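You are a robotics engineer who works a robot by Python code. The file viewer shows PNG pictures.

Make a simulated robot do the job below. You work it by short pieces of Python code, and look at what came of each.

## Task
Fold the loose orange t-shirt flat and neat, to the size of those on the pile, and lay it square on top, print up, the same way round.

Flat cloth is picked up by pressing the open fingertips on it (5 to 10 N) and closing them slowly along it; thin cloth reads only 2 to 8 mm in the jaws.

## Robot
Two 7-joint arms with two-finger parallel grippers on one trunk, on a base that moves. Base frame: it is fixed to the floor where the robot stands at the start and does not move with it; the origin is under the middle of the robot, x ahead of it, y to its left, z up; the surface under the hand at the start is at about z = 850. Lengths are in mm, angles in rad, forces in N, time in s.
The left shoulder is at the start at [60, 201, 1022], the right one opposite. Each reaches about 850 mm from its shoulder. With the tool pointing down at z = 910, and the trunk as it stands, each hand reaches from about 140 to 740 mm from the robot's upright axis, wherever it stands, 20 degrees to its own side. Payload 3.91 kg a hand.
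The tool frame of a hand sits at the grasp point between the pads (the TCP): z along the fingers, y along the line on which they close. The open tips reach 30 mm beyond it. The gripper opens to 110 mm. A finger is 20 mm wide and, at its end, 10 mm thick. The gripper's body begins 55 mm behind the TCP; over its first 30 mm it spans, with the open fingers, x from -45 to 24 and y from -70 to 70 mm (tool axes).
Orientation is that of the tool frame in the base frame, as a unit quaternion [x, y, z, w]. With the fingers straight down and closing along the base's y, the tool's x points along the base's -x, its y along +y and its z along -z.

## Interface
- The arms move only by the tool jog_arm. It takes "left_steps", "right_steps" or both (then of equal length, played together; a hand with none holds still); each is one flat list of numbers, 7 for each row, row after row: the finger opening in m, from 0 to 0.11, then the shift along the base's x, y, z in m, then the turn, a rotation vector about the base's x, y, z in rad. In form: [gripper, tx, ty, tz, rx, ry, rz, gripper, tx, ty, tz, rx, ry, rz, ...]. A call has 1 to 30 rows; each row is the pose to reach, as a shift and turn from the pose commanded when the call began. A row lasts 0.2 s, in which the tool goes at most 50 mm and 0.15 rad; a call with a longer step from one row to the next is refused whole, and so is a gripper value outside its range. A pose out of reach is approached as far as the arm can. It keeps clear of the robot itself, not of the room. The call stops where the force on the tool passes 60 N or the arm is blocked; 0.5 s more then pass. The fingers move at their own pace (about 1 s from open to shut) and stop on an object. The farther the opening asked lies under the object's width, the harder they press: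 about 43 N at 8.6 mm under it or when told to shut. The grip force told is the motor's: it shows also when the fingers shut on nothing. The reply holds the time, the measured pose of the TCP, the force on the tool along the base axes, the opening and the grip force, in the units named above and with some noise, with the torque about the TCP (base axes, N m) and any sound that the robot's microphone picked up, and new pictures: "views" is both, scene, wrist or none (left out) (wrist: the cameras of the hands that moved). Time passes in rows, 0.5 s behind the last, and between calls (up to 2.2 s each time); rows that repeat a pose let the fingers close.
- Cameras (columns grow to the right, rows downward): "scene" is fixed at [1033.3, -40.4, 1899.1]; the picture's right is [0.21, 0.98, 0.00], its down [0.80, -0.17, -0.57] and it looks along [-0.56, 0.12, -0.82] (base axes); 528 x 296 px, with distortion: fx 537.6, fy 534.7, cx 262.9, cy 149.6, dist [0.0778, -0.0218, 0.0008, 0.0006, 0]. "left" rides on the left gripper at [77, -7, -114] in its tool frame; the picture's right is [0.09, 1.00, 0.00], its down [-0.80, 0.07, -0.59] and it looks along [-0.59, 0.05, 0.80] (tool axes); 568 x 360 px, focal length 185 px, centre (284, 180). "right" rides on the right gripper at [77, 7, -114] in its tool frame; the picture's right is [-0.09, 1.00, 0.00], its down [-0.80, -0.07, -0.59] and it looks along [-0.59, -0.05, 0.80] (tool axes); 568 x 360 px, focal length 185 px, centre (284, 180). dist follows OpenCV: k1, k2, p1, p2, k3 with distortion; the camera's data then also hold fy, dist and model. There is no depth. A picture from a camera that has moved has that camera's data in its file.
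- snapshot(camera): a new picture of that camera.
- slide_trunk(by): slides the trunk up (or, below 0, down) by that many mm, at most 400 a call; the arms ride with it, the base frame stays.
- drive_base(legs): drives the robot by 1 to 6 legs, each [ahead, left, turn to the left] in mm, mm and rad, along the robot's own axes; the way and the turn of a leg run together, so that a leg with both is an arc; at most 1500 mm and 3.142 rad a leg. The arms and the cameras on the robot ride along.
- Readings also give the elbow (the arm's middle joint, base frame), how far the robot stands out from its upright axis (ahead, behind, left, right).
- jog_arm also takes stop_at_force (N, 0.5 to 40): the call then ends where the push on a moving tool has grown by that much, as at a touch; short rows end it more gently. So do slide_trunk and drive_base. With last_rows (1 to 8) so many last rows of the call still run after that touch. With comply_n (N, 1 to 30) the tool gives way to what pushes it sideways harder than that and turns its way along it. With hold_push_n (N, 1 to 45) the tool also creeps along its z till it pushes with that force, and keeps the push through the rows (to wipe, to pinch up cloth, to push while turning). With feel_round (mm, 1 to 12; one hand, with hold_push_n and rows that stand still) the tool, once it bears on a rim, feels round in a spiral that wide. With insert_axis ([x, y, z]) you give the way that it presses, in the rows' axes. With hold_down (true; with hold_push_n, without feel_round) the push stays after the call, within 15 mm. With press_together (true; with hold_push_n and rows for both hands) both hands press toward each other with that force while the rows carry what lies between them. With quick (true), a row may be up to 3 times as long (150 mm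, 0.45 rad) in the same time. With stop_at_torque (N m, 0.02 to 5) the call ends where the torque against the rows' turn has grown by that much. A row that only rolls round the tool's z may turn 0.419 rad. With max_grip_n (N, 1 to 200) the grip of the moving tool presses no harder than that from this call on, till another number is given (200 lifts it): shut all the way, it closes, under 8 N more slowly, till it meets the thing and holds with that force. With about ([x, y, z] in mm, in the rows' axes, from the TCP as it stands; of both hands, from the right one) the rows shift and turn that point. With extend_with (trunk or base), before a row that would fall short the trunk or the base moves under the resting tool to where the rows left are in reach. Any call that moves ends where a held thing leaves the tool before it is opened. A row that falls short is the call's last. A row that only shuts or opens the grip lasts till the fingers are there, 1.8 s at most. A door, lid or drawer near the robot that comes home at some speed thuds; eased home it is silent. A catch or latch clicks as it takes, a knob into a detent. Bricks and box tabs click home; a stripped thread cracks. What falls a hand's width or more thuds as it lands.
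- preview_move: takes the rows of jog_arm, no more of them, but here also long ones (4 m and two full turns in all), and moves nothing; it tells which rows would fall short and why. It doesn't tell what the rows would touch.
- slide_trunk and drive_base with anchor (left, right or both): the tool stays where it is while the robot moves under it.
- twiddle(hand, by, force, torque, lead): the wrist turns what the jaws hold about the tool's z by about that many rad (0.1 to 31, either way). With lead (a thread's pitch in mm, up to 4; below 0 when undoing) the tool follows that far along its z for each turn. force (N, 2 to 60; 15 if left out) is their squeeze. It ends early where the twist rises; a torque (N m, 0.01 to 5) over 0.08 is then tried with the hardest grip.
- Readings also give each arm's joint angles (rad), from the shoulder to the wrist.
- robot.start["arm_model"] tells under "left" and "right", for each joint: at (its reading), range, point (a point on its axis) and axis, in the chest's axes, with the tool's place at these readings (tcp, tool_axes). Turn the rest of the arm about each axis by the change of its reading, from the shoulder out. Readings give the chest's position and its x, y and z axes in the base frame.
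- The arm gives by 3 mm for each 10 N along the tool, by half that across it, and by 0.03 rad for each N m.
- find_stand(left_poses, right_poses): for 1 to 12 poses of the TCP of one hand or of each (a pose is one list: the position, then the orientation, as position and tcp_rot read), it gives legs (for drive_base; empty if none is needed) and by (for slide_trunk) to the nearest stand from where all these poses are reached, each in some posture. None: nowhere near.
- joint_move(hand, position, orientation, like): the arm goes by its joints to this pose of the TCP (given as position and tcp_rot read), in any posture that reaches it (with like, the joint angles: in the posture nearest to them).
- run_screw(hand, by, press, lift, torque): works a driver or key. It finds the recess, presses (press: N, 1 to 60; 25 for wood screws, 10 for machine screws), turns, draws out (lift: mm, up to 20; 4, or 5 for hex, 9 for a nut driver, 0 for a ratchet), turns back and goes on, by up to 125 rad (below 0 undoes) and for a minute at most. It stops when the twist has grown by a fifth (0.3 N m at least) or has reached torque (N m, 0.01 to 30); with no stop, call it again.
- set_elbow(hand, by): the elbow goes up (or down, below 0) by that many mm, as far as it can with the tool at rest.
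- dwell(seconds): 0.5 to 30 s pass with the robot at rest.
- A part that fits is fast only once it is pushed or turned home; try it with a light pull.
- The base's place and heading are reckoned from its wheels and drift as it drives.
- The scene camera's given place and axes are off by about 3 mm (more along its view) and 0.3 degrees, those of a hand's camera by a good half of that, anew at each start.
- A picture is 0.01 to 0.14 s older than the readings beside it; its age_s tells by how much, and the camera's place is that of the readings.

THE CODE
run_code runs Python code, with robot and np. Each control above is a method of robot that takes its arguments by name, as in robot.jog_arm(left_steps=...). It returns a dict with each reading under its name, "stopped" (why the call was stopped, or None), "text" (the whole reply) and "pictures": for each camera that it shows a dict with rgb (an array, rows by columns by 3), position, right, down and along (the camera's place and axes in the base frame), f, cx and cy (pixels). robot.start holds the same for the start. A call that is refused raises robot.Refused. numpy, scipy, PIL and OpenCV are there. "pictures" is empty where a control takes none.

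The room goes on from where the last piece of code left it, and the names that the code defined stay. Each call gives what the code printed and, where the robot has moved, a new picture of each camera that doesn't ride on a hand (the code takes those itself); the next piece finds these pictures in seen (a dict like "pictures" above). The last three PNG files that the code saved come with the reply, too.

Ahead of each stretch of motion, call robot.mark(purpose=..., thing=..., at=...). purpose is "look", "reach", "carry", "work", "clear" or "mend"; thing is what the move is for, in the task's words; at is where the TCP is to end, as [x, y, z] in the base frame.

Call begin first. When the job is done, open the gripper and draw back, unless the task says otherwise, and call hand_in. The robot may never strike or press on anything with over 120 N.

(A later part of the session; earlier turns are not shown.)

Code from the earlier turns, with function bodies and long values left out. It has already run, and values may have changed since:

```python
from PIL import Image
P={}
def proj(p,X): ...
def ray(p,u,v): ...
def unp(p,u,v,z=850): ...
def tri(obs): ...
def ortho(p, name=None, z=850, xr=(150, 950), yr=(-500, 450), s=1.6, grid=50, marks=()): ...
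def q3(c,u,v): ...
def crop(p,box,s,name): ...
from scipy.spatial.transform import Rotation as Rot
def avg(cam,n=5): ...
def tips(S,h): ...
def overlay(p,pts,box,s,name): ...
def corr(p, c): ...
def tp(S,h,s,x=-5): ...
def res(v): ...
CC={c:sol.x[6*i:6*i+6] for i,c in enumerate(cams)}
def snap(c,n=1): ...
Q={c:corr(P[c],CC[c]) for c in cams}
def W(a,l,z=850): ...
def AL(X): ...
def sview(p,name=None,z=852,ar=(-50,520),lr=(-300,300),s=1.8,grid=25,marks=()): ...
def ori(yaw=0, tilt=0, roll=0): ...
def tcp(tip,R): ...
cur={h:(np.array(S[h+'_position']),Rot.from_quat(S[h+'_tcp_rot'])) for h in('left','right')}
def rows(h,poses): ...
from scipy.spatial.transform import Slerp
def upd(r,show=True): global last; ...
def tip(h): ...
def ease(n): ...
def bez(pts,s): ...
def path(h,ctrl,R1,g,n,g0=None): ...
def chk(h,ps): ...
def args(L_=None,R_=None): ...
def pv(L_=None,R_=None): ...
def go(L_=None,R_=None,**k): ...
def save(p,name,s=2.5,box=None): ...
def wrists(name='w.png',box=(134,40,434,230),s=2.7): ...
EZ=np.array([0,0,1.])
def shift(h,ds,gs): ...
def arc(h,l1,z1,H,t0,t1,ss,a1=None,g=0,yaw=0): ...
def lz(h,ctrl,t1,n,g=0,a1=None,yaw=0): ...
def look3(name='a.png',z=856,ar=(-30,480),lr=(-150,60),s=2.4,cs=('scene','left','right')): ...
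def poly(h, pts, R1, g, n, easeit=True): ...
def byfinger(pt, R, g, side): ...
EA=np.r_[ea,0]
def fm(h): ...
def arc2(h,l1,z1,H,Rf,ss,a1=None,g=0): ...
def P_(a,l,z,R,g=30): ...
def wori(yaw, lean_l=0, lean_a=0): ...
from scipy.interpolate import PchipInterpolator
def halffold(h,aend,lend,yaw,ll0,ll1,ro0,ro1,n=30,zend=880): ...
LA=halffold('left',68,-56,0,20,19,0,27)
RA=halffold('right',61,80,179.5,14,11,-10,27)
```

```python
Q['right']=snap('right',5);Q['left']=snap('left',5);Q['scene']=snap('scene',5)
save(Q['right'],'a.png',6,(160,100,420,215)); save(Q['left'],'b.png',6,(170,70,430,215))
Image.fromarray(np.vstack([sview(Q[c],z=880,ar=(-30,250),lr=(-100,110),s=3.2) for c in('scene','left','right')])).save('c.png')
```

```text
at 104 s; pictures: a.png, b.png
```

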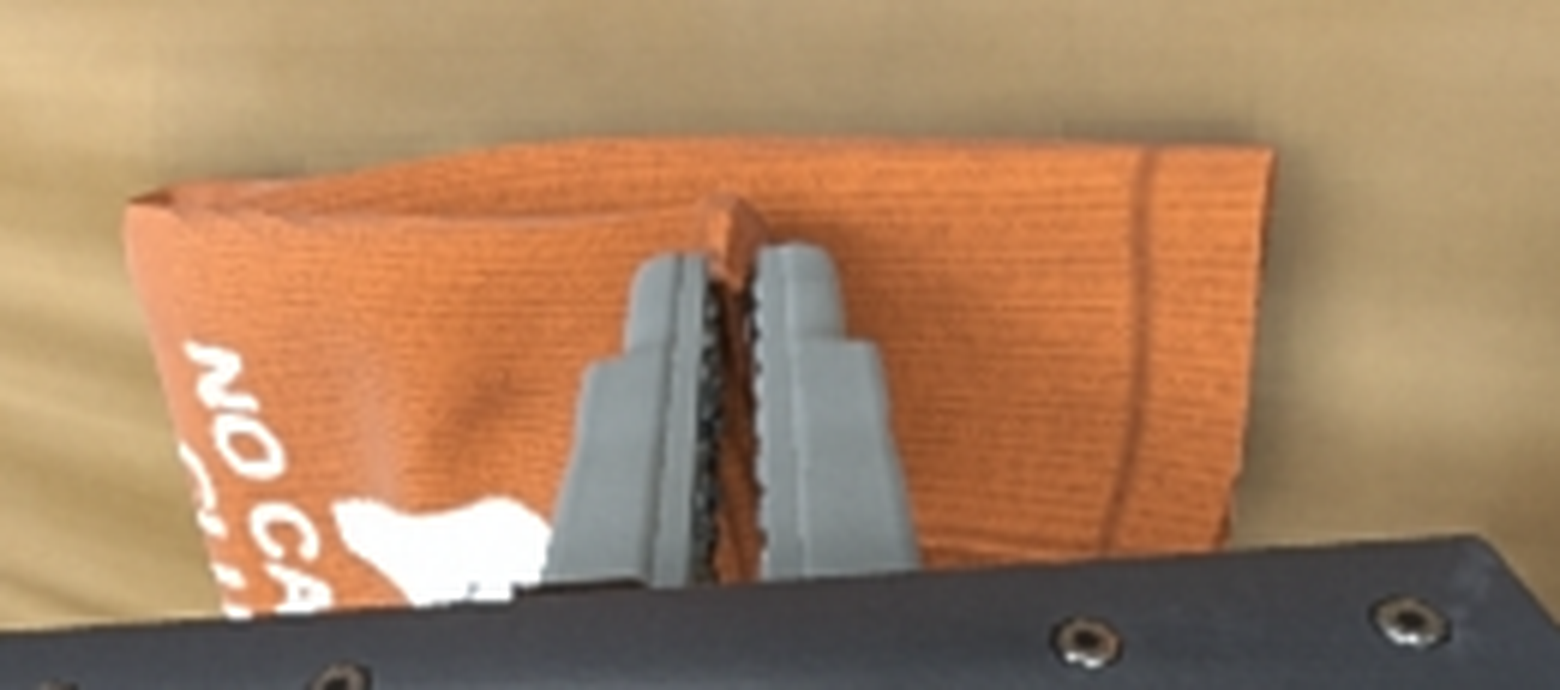

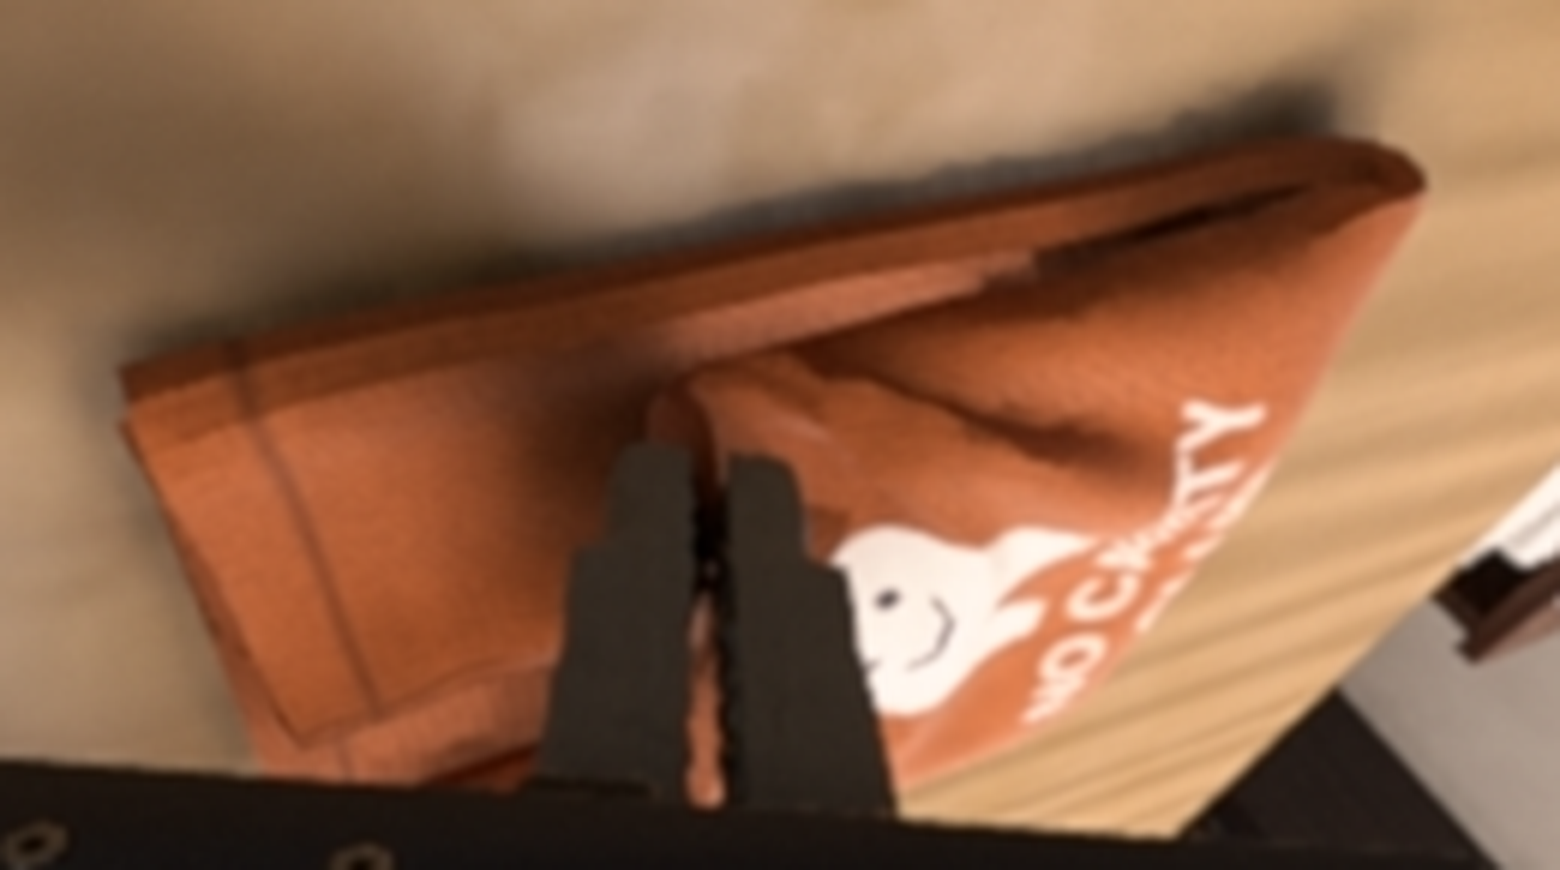

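```python
def px(c,box,s,u,v): return (Q[c],box[0]+(u+.5)/s-.5,box[1]+(v+.5)/s-.5)
sc=lambda u,v:px('scene',(150,140),8,u,v); lf=lambda u,v:px('left',(170,70),6,u,v); rt=lambda u,v:px('right',(160,100),6,u,v)
def T(n,*o):
    X,e=tri(o); print(n,AL(X).round(1),X[2],np.abs(e).max())
T('eye near',sc(690,384),lf(887,598))
T('Y top',sc(820,203),lf(1186,408))
T('N bottom',sc(1018,496),rt(187,345))
T('N top',sc(962,510),rt(235,357),lf(1025,718))
T('root far',sc(890,415),rt(335,512))
T('root near',sc(850,315),lf(1090,540))
T('fold far',sc(1145,570),rt(128,205))
T('fold near',sc(930,95),lf(1425,185))
T('hem far',sc(362,884),rt(1276,150))
print(AL(unp(*lf(122,368),854)),AL(unp(*rt(1276,150),855)))
```

```text
eye near [118.9  -5.5] 876.0 0.5
Y top [170.7 -44.8] 881.5 1.5
N bottom [189.3  63.8] 883.4 1.3
N top [173.8  62.8] 884.2 1.3
root far [167.5  24.7] 876.1 1.4
root near [166.4  -8.2] 880.3 1.0
fold far [216.1  89.3] 869.1 1.0
fold near [215.5 -74.7] 872.1 1.2
hem far [-7.7 98.1] 860.7 3.0
[  0.89095972 -81.40417424] [-9.42986908 97.46122914]
at 104 s; pictures: none, as the robot has not moved
```

```python
robot.mark(purpose='mend',thing='bring the shoulders of the t-shirt level with the hem',at=[float(x) for x in tcp(W(48,-55,882),cur['left'][1])])
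LA=path('left',[W(120,-55,935),W(160,-55,1008)],wori(0,19,18),0,9); RA=path('right',[W(112,80.5,935),W(153,81,1008)],wori(179.5,11,16),0,9)
pv(LA,RA)
r=go(LA,RA)
wrists('w.png',box=(44,20,524,230),s=1.7); look3(lr=(-120,130),ar=(-60,280),s=3.5,cs=('scene',),z=858); save(Q['scene'],'c.png',8,(150,140,330,270))
```

```text
[array([2.5358e+01, 2.4000e-02]), array([25.555,  0.03 ])] every row is in reach
t 106.2 stopped None
  left tip [ 378.6   59.4 1008. ] AL [161.7 -54.3] F [0.4, -0.1, -0.1] gap 3.7 grip 43.3
  right tip [ 513.7   72.2 1007.8] AL [154.2  81.1] F [0.1, -0.4, -0.1] gap 5.8 grip 6.4
at 107 s; pictures: scene, w.png, a.png, c.png
```

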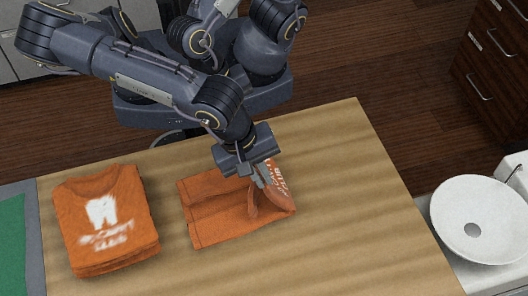

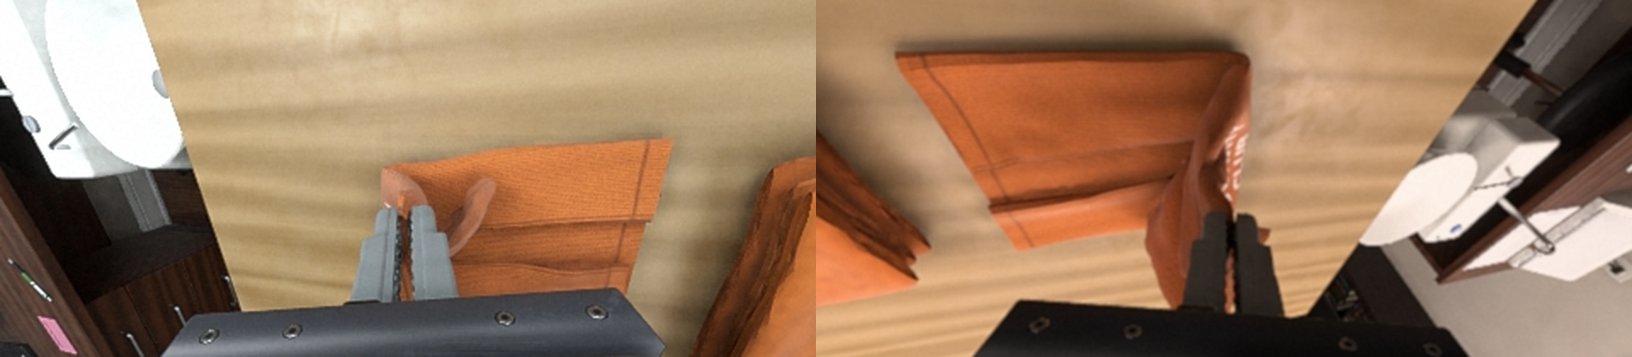

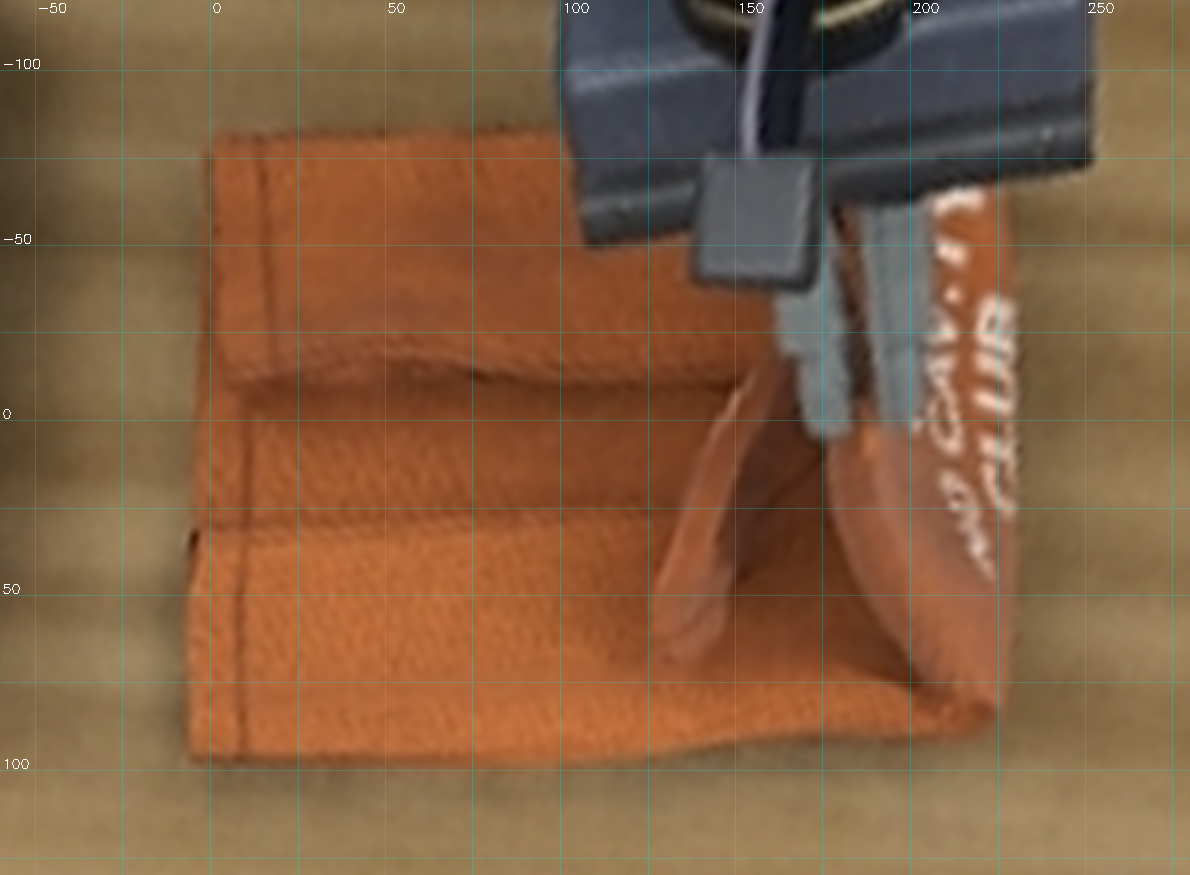

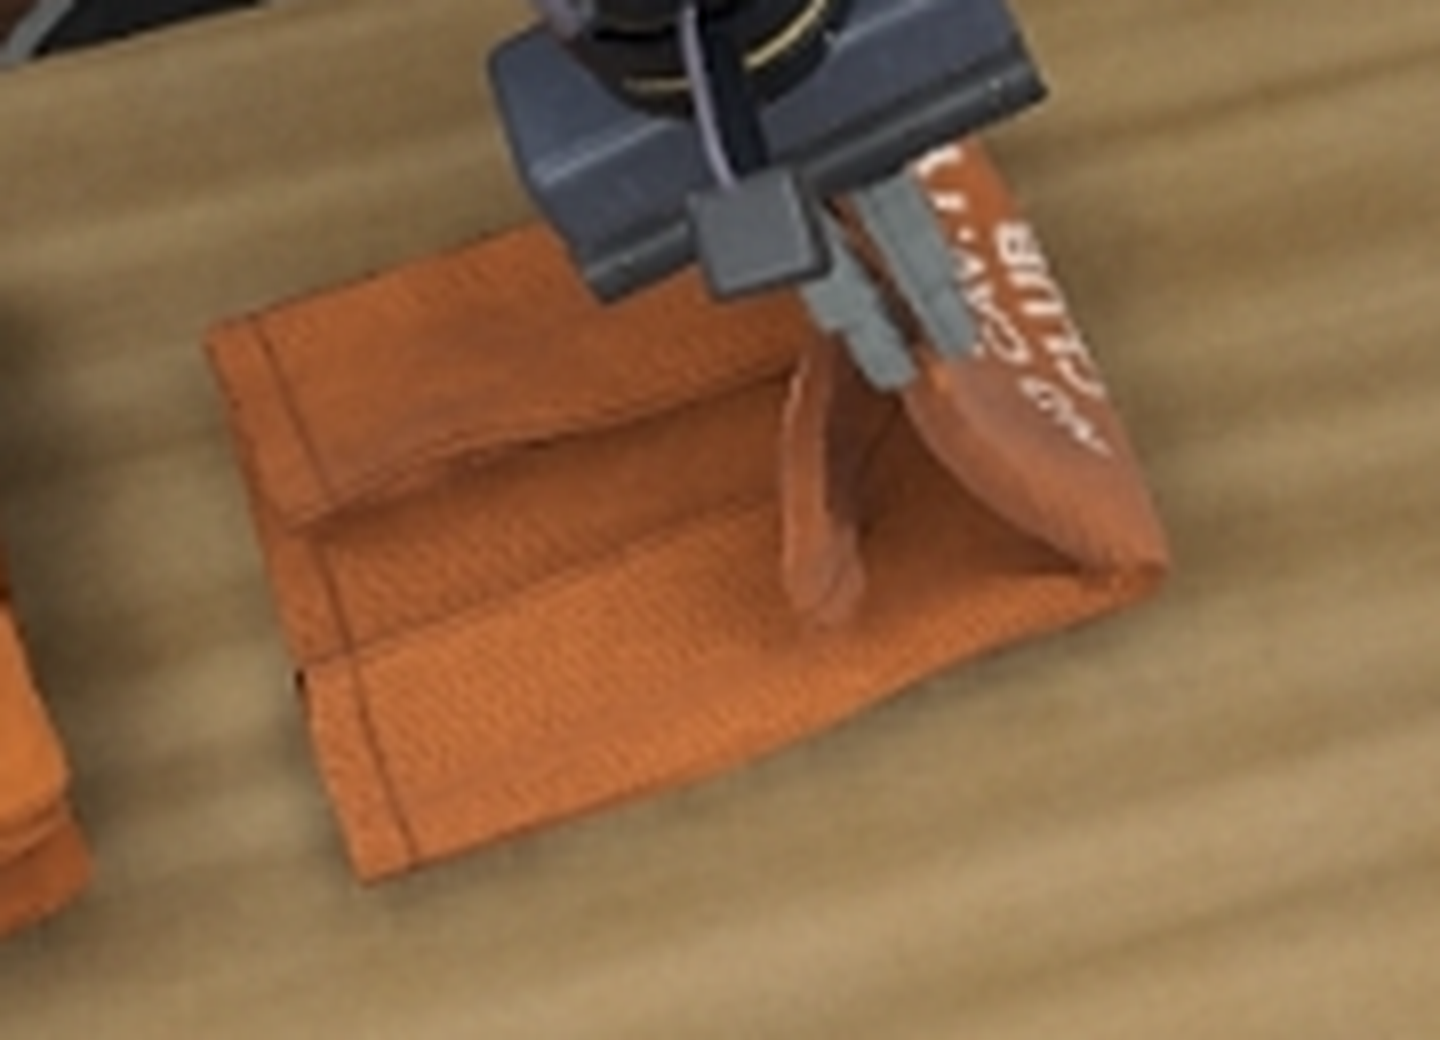

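```python
LA=path('left',[W(166,-55,1064)],wori(0,19,12),0,5); RA=path('right',[W(159,81,1064)],wori(179.5,11,10),0,5)
pv(LA,RA)
r=go(LA,RA)
wrists('w.png',box=(44,20,524,230),s=1.7); look3(lr=(-120,130),ar=(-60,280),s=3.5,cs=('scene',),z=858); save(Q['scene'],'c.png',8,(150,140,330,270))
```

```text
[array([16.154,  0.032]), array([16.185,  0.031])] every row is in reach
t 109.3 stopped None
  left tip [ 377.    62.7 1063.7] AL [165.1 -55.4] F [0.2, -0.5, -0.3] gap 3.7 grip 42.6
  right tip [ 512.7   77.2 1063.8] AL [159.3  80.9] F [0.2, -0.4, -0.2] gap 5.8 grip 6.8
at 110 s; pictures: scene, w.png, a.png, c.png
```

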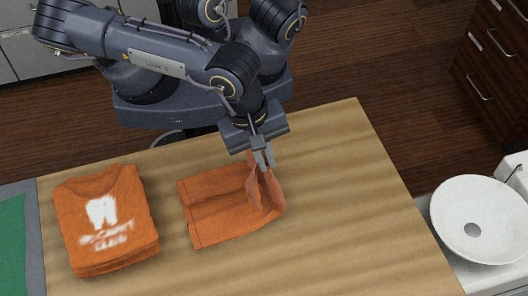

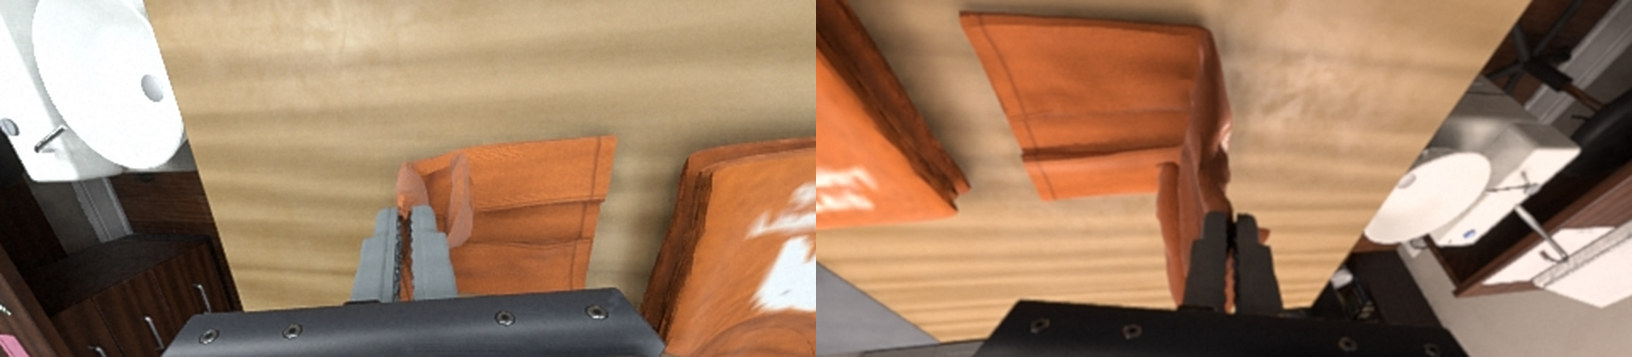

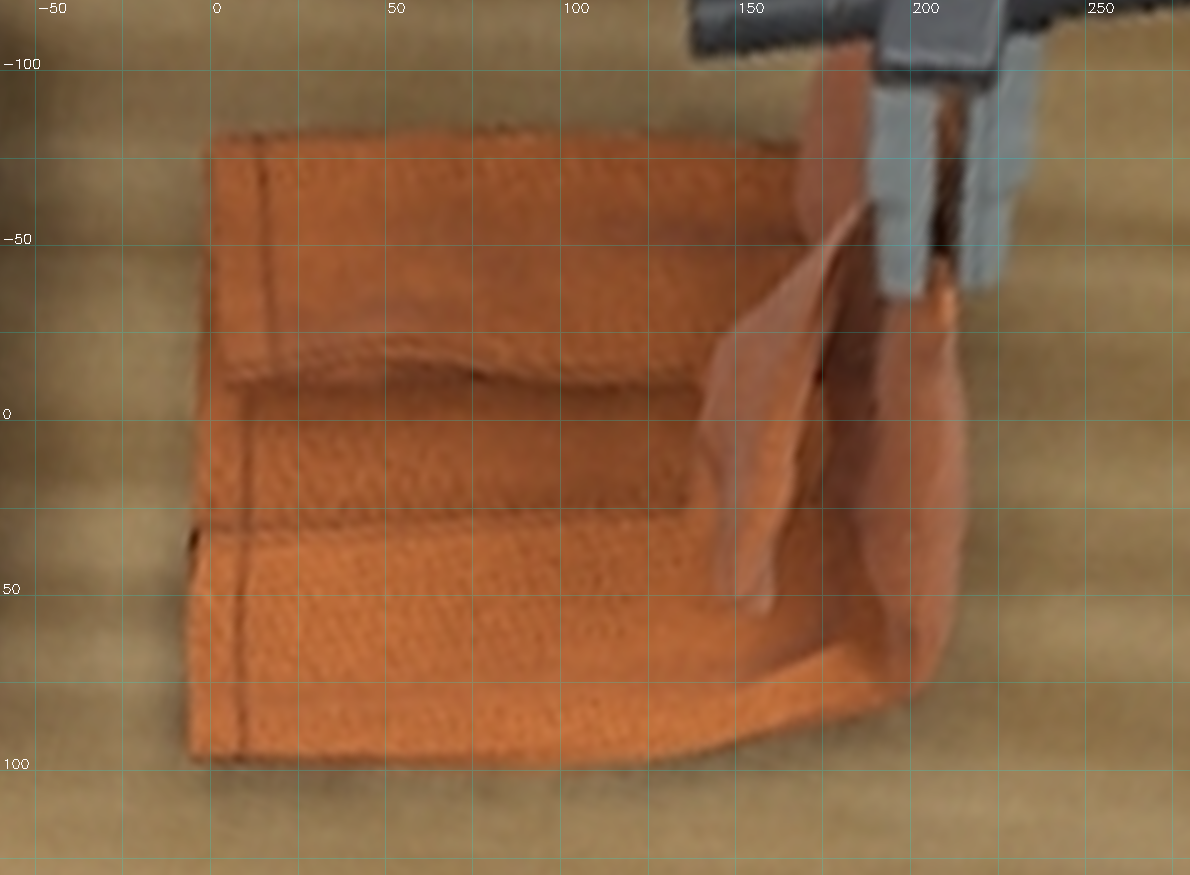

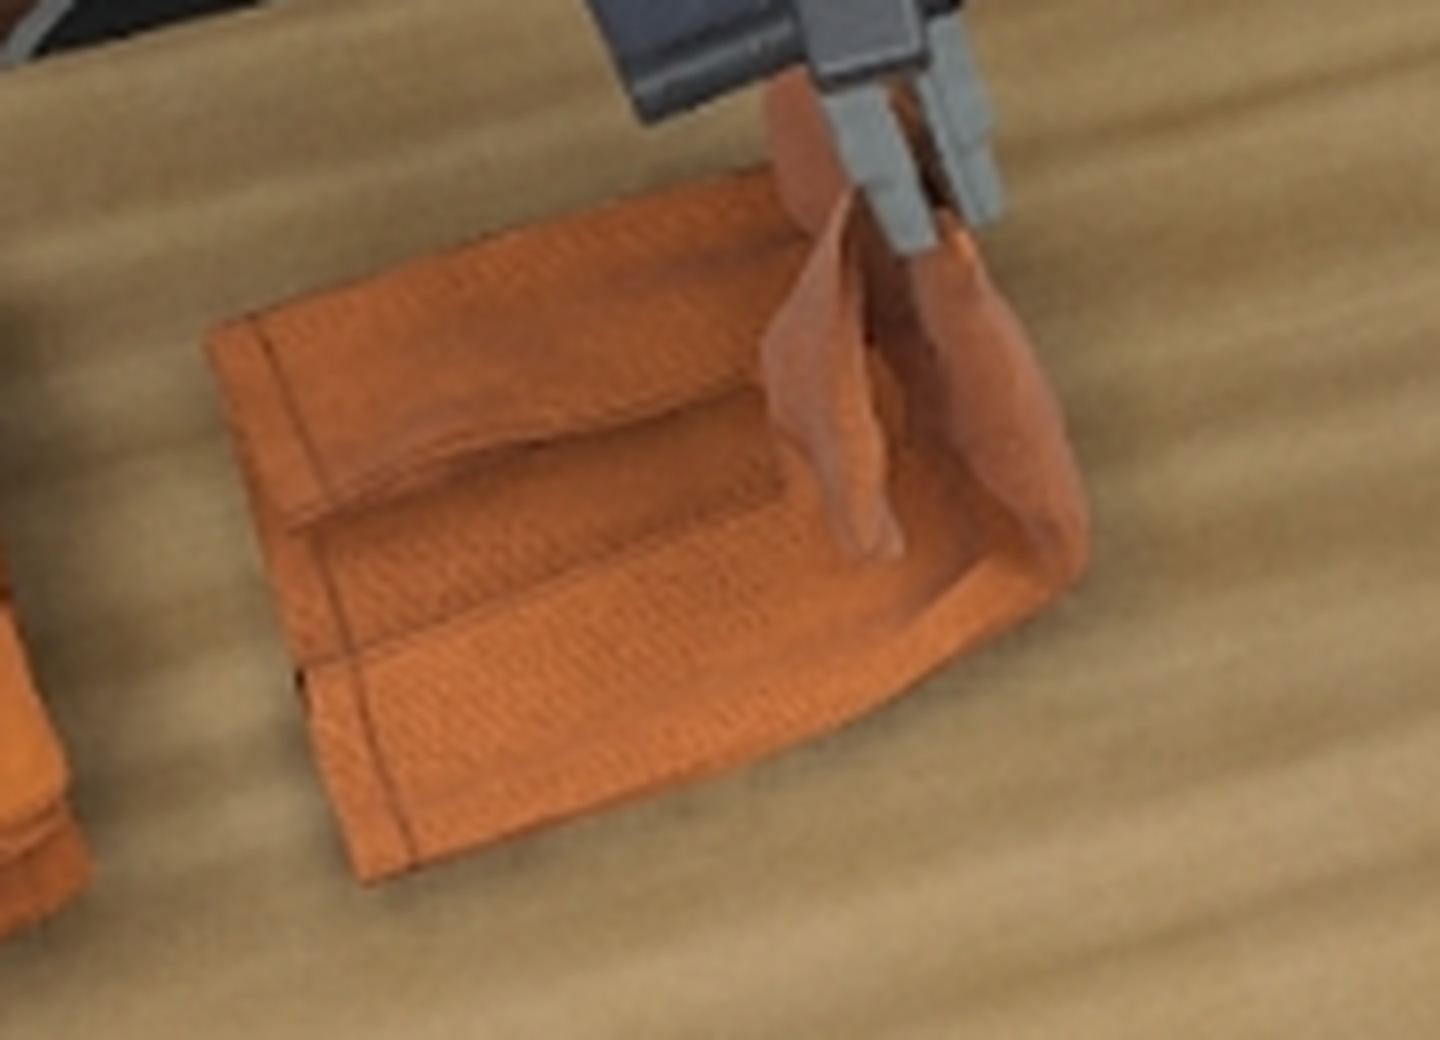

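```python
def spl(h,pts,R1,g,n):
    K=np.array([tip(h)]+[np.asarray(p,float) for p in pts]); d=np.r_[0,np.cumsum(np.linalg.norm(np.diff(K,axis=0),axis=1))]; d/=d[-1]
    f=PchipInterpolator(d,K); sl=Slerp([0,1],Rot.concatenate([cur[h][1],R1])); out=[]
    for s in ease(n):
        s=min(s,1.); R=sl(s); out.append((g,tcp(f(s),R),R))
    return out
K=[(138,1030),(108,997),(79,960),(57,921),(47,884)]
LA=spl('left',[W(a+3.5,-55,z) for a,z in K],wori(0,19,27),0,15); RA=spl('right',[W(a-3.5,82,z) for a,z in K],wori(179.5,11,27),0,15)
pv(LA,RA)
robot.mark(purpose='work',thing='lay the collar end of the t-shirt on the hem',at=[float(x) for x in LA[-1][1]])
r=go(LA,RA)
wrists('w.png',box=(104,50,464,230),s=2.2); look3(lr=(-120,130),ar=(-60,280),s=3.5,cs=('scene',),z=862); save(Q['scene'],'c.png',8,(150,140,330,270))
```

```text
[array([21.2  ,  0.025]), array([21.368,  0.028])] every row is in reach
t 113.9 stopped None
  left tip [394.5 -50.6 884.3] AL [ 50.5 -55. ] F [0.1, -0.4, 0.5] gap 3.7 grip 42.5
  right tip [531.5 -38.3 884.4] AL [42.3 82.3] F [-0.3, -0.3, 0.5] gap 5.8 grip 6.8
at 116 s; pictures: scene, w.png, a.png, c.png
```

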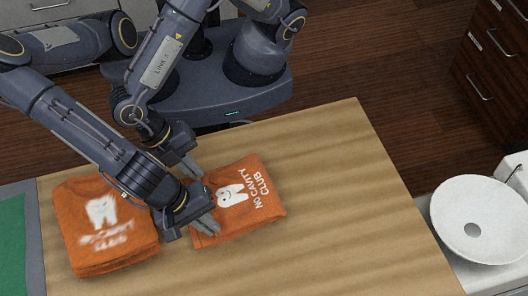

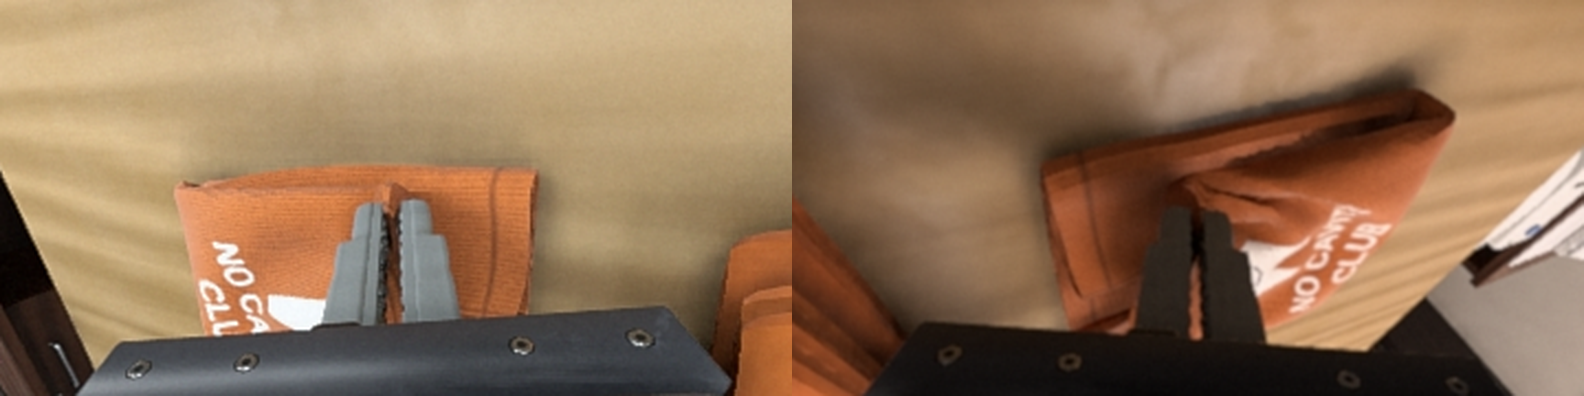

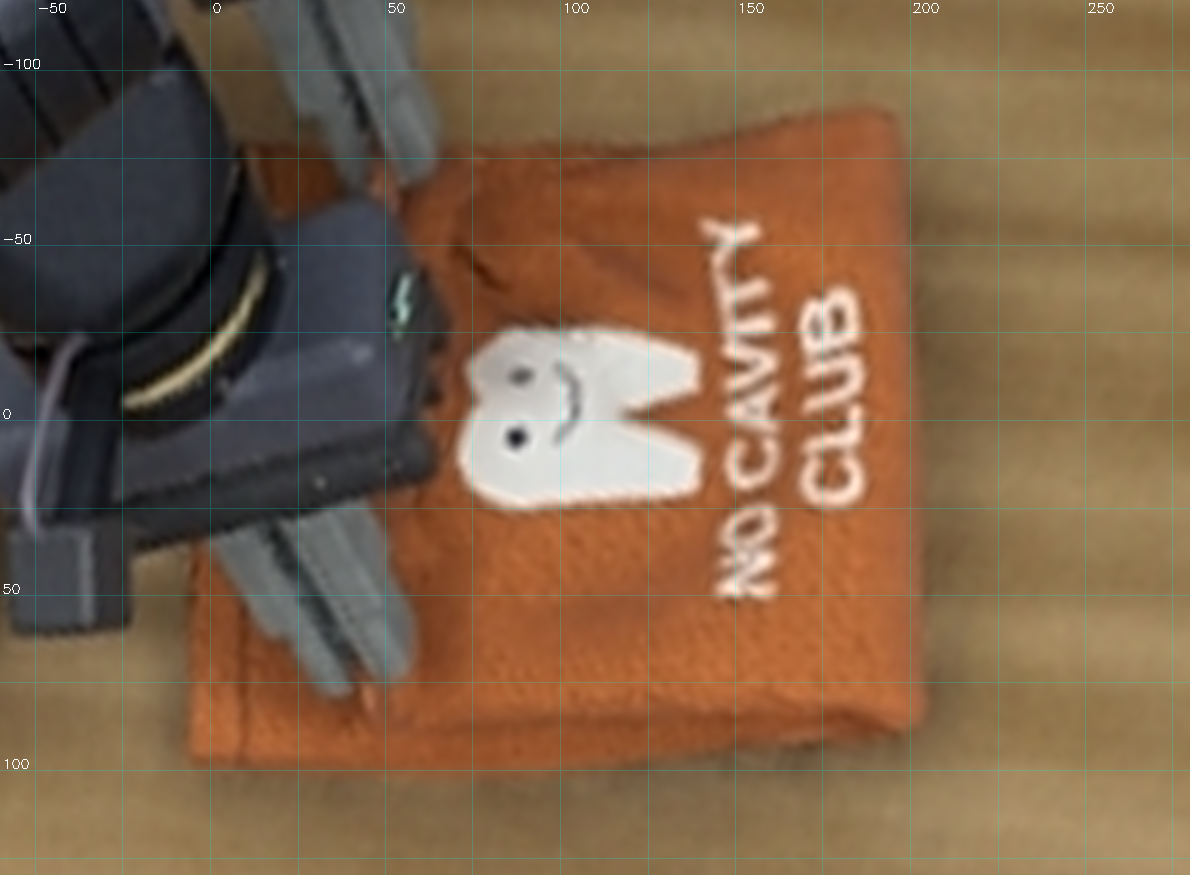

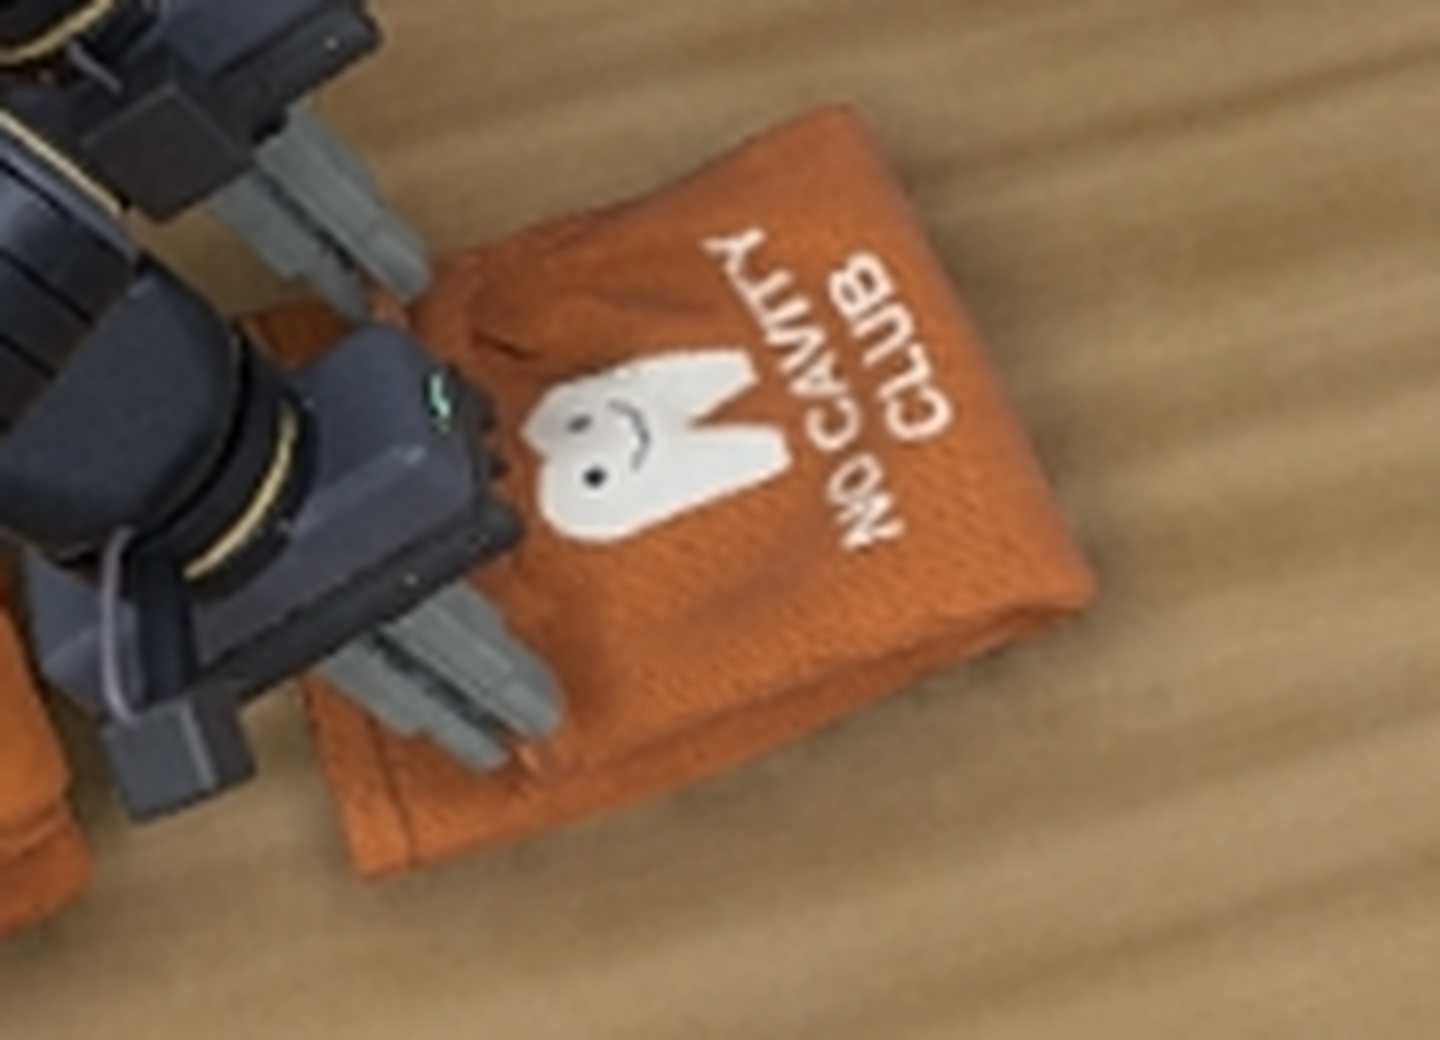

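```python
robot.mark(purpose='clear',thing='collar end of the t-shirt',at=[float(x) for x in cur['left'][0]-42*EA+30*EZ])
seq=[(0,-4,0,29),(0,-9,0,31),(18,-10,0,33),(32,-11,3,33),(32,-14,8,33),(32,-22,14,33),(32,-34,22,30),(32,-44,32,26)]
tl=tip('left');tr=tip('right')
LA=[(g,tcp(tl+a*EA+z*EZ,wori(0,19,ro)),wori(0,19,ro)) for g,a,z,ro in seq]
RA=[(g,tcp(tr+a*EA+z*EZ,wori(179.5,11,ro)),wori(179.5,11,ro)) for g,a,z,ro in seq]
pv(LA,RA)
r=go(LA,RA)
wrists('w.png',box=(104,50,464,230),s=2.2); look3(lr=(-120,130),ar=(-60,280),s=3.5,cs=('scene',),z=868); save(Q['scene'],'c.png',8,(150,140,330,270))
```

```text
[array([13.865,  0.07 ]), array([13.846,  0.07 ])] every row is in reach
t 117.9 stopped None
  left tip [400.6 -94.5 915.6] AL [  6.1 -55.5] F [0.3, -0.1, 0.3] gap 32.0 grip 0.0
  right tip [537.9 -82.3 916.5] AL [-2.1 82.1] F [0.2, 0.0, -0.1] gap 31.6 grip 0.0
at 118 s; pictures: scene, w.png, a.png, c.png
```

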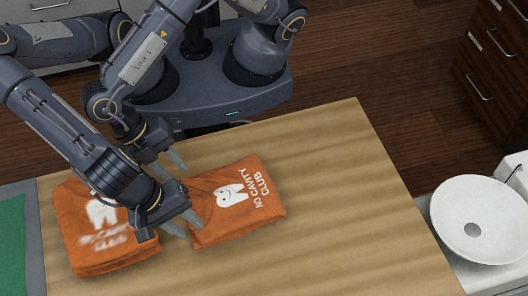

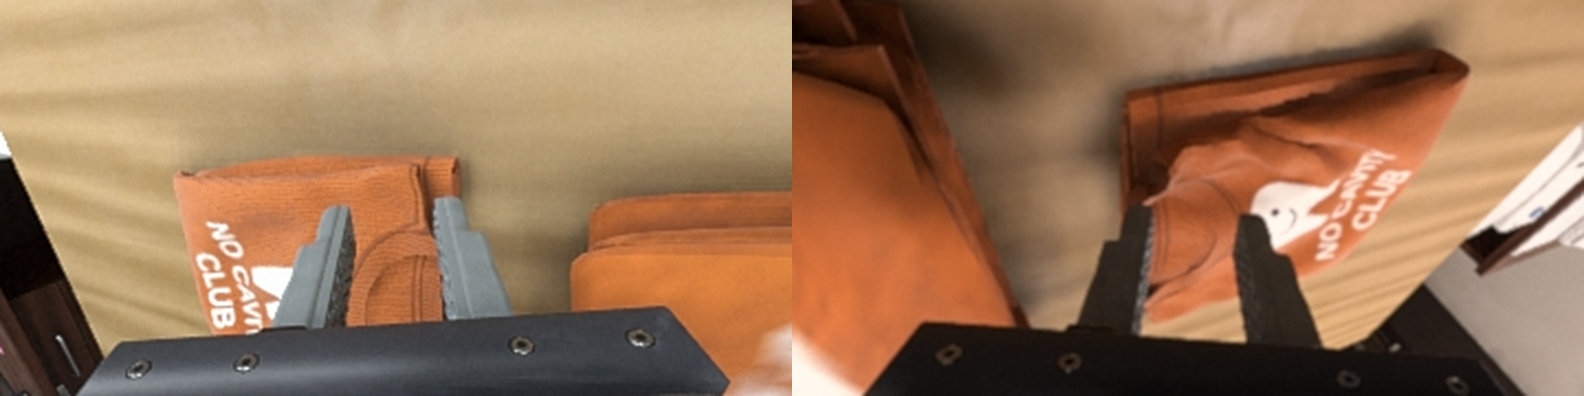

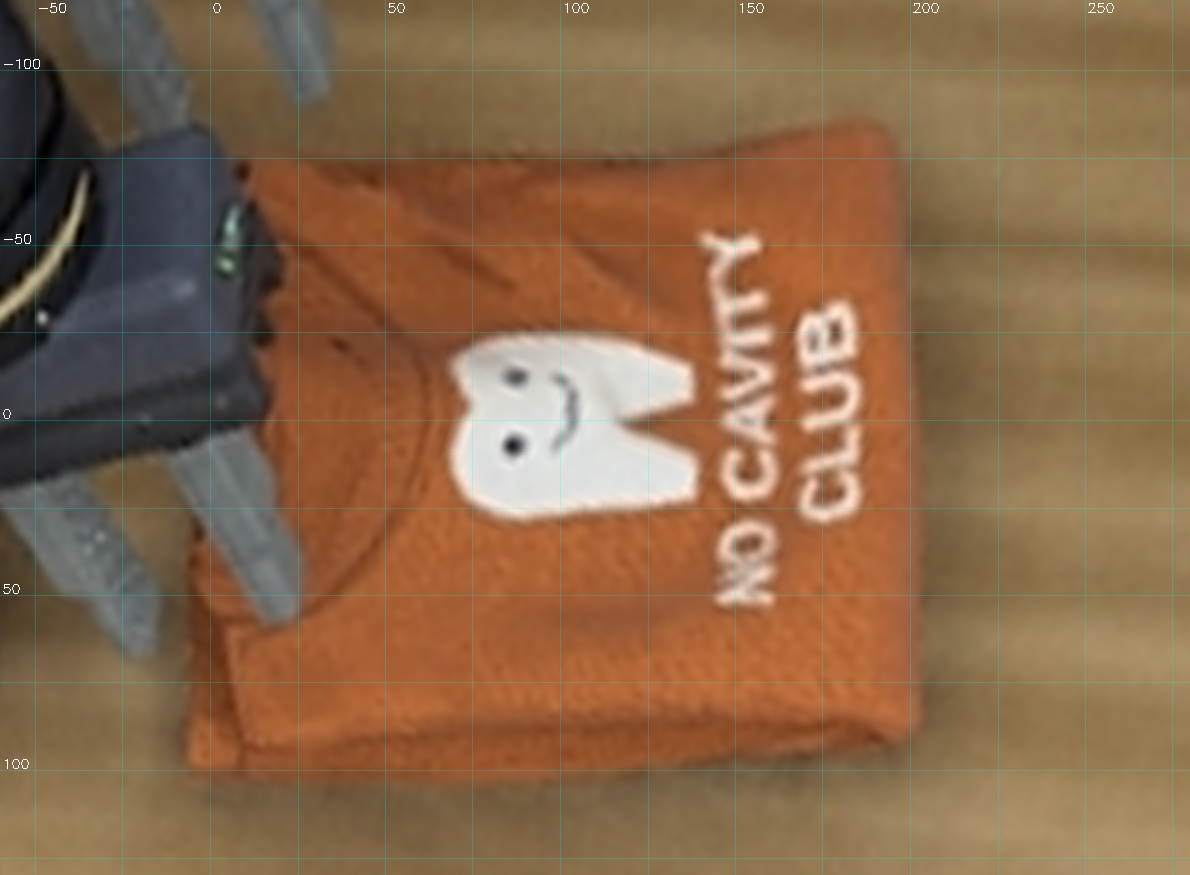

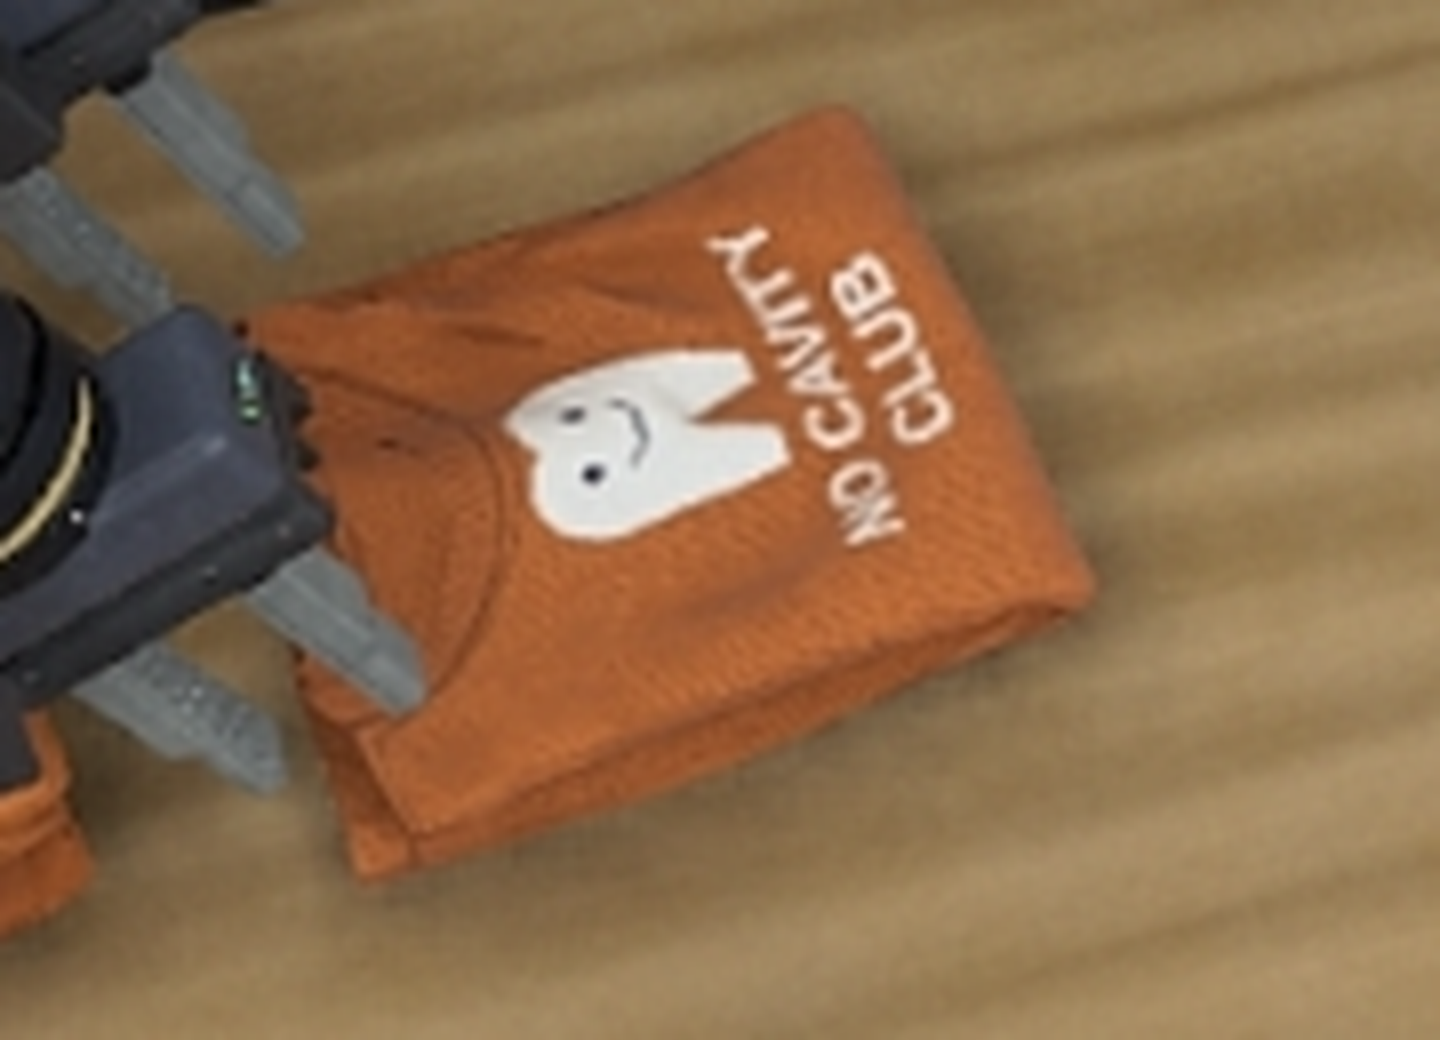

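```python
P0=corr(P['scene'],CC['scene']); PR=corr(P['right'],CC['right'])
a=ortho(P0,None,z=898,xr=(300,600),yr=(-390,-110),s=2.8,grid=25);b=ortho(PR,None,z=898,xr=(300,600),yr=(-390,-110),s=2.8,grid=25)
Image.fromarray(np.hstack([a,b])).save('a.png')
Q['right']=snap('right',4);Q['left']=snap('left',4)
save(Q['right'],'b.png',6,(330,90,568,230)); save(Q['left'],'c.png',5,(0,0,260,230))
```

```text
at 118 s; pictures: a.png, b.png, c.png
```

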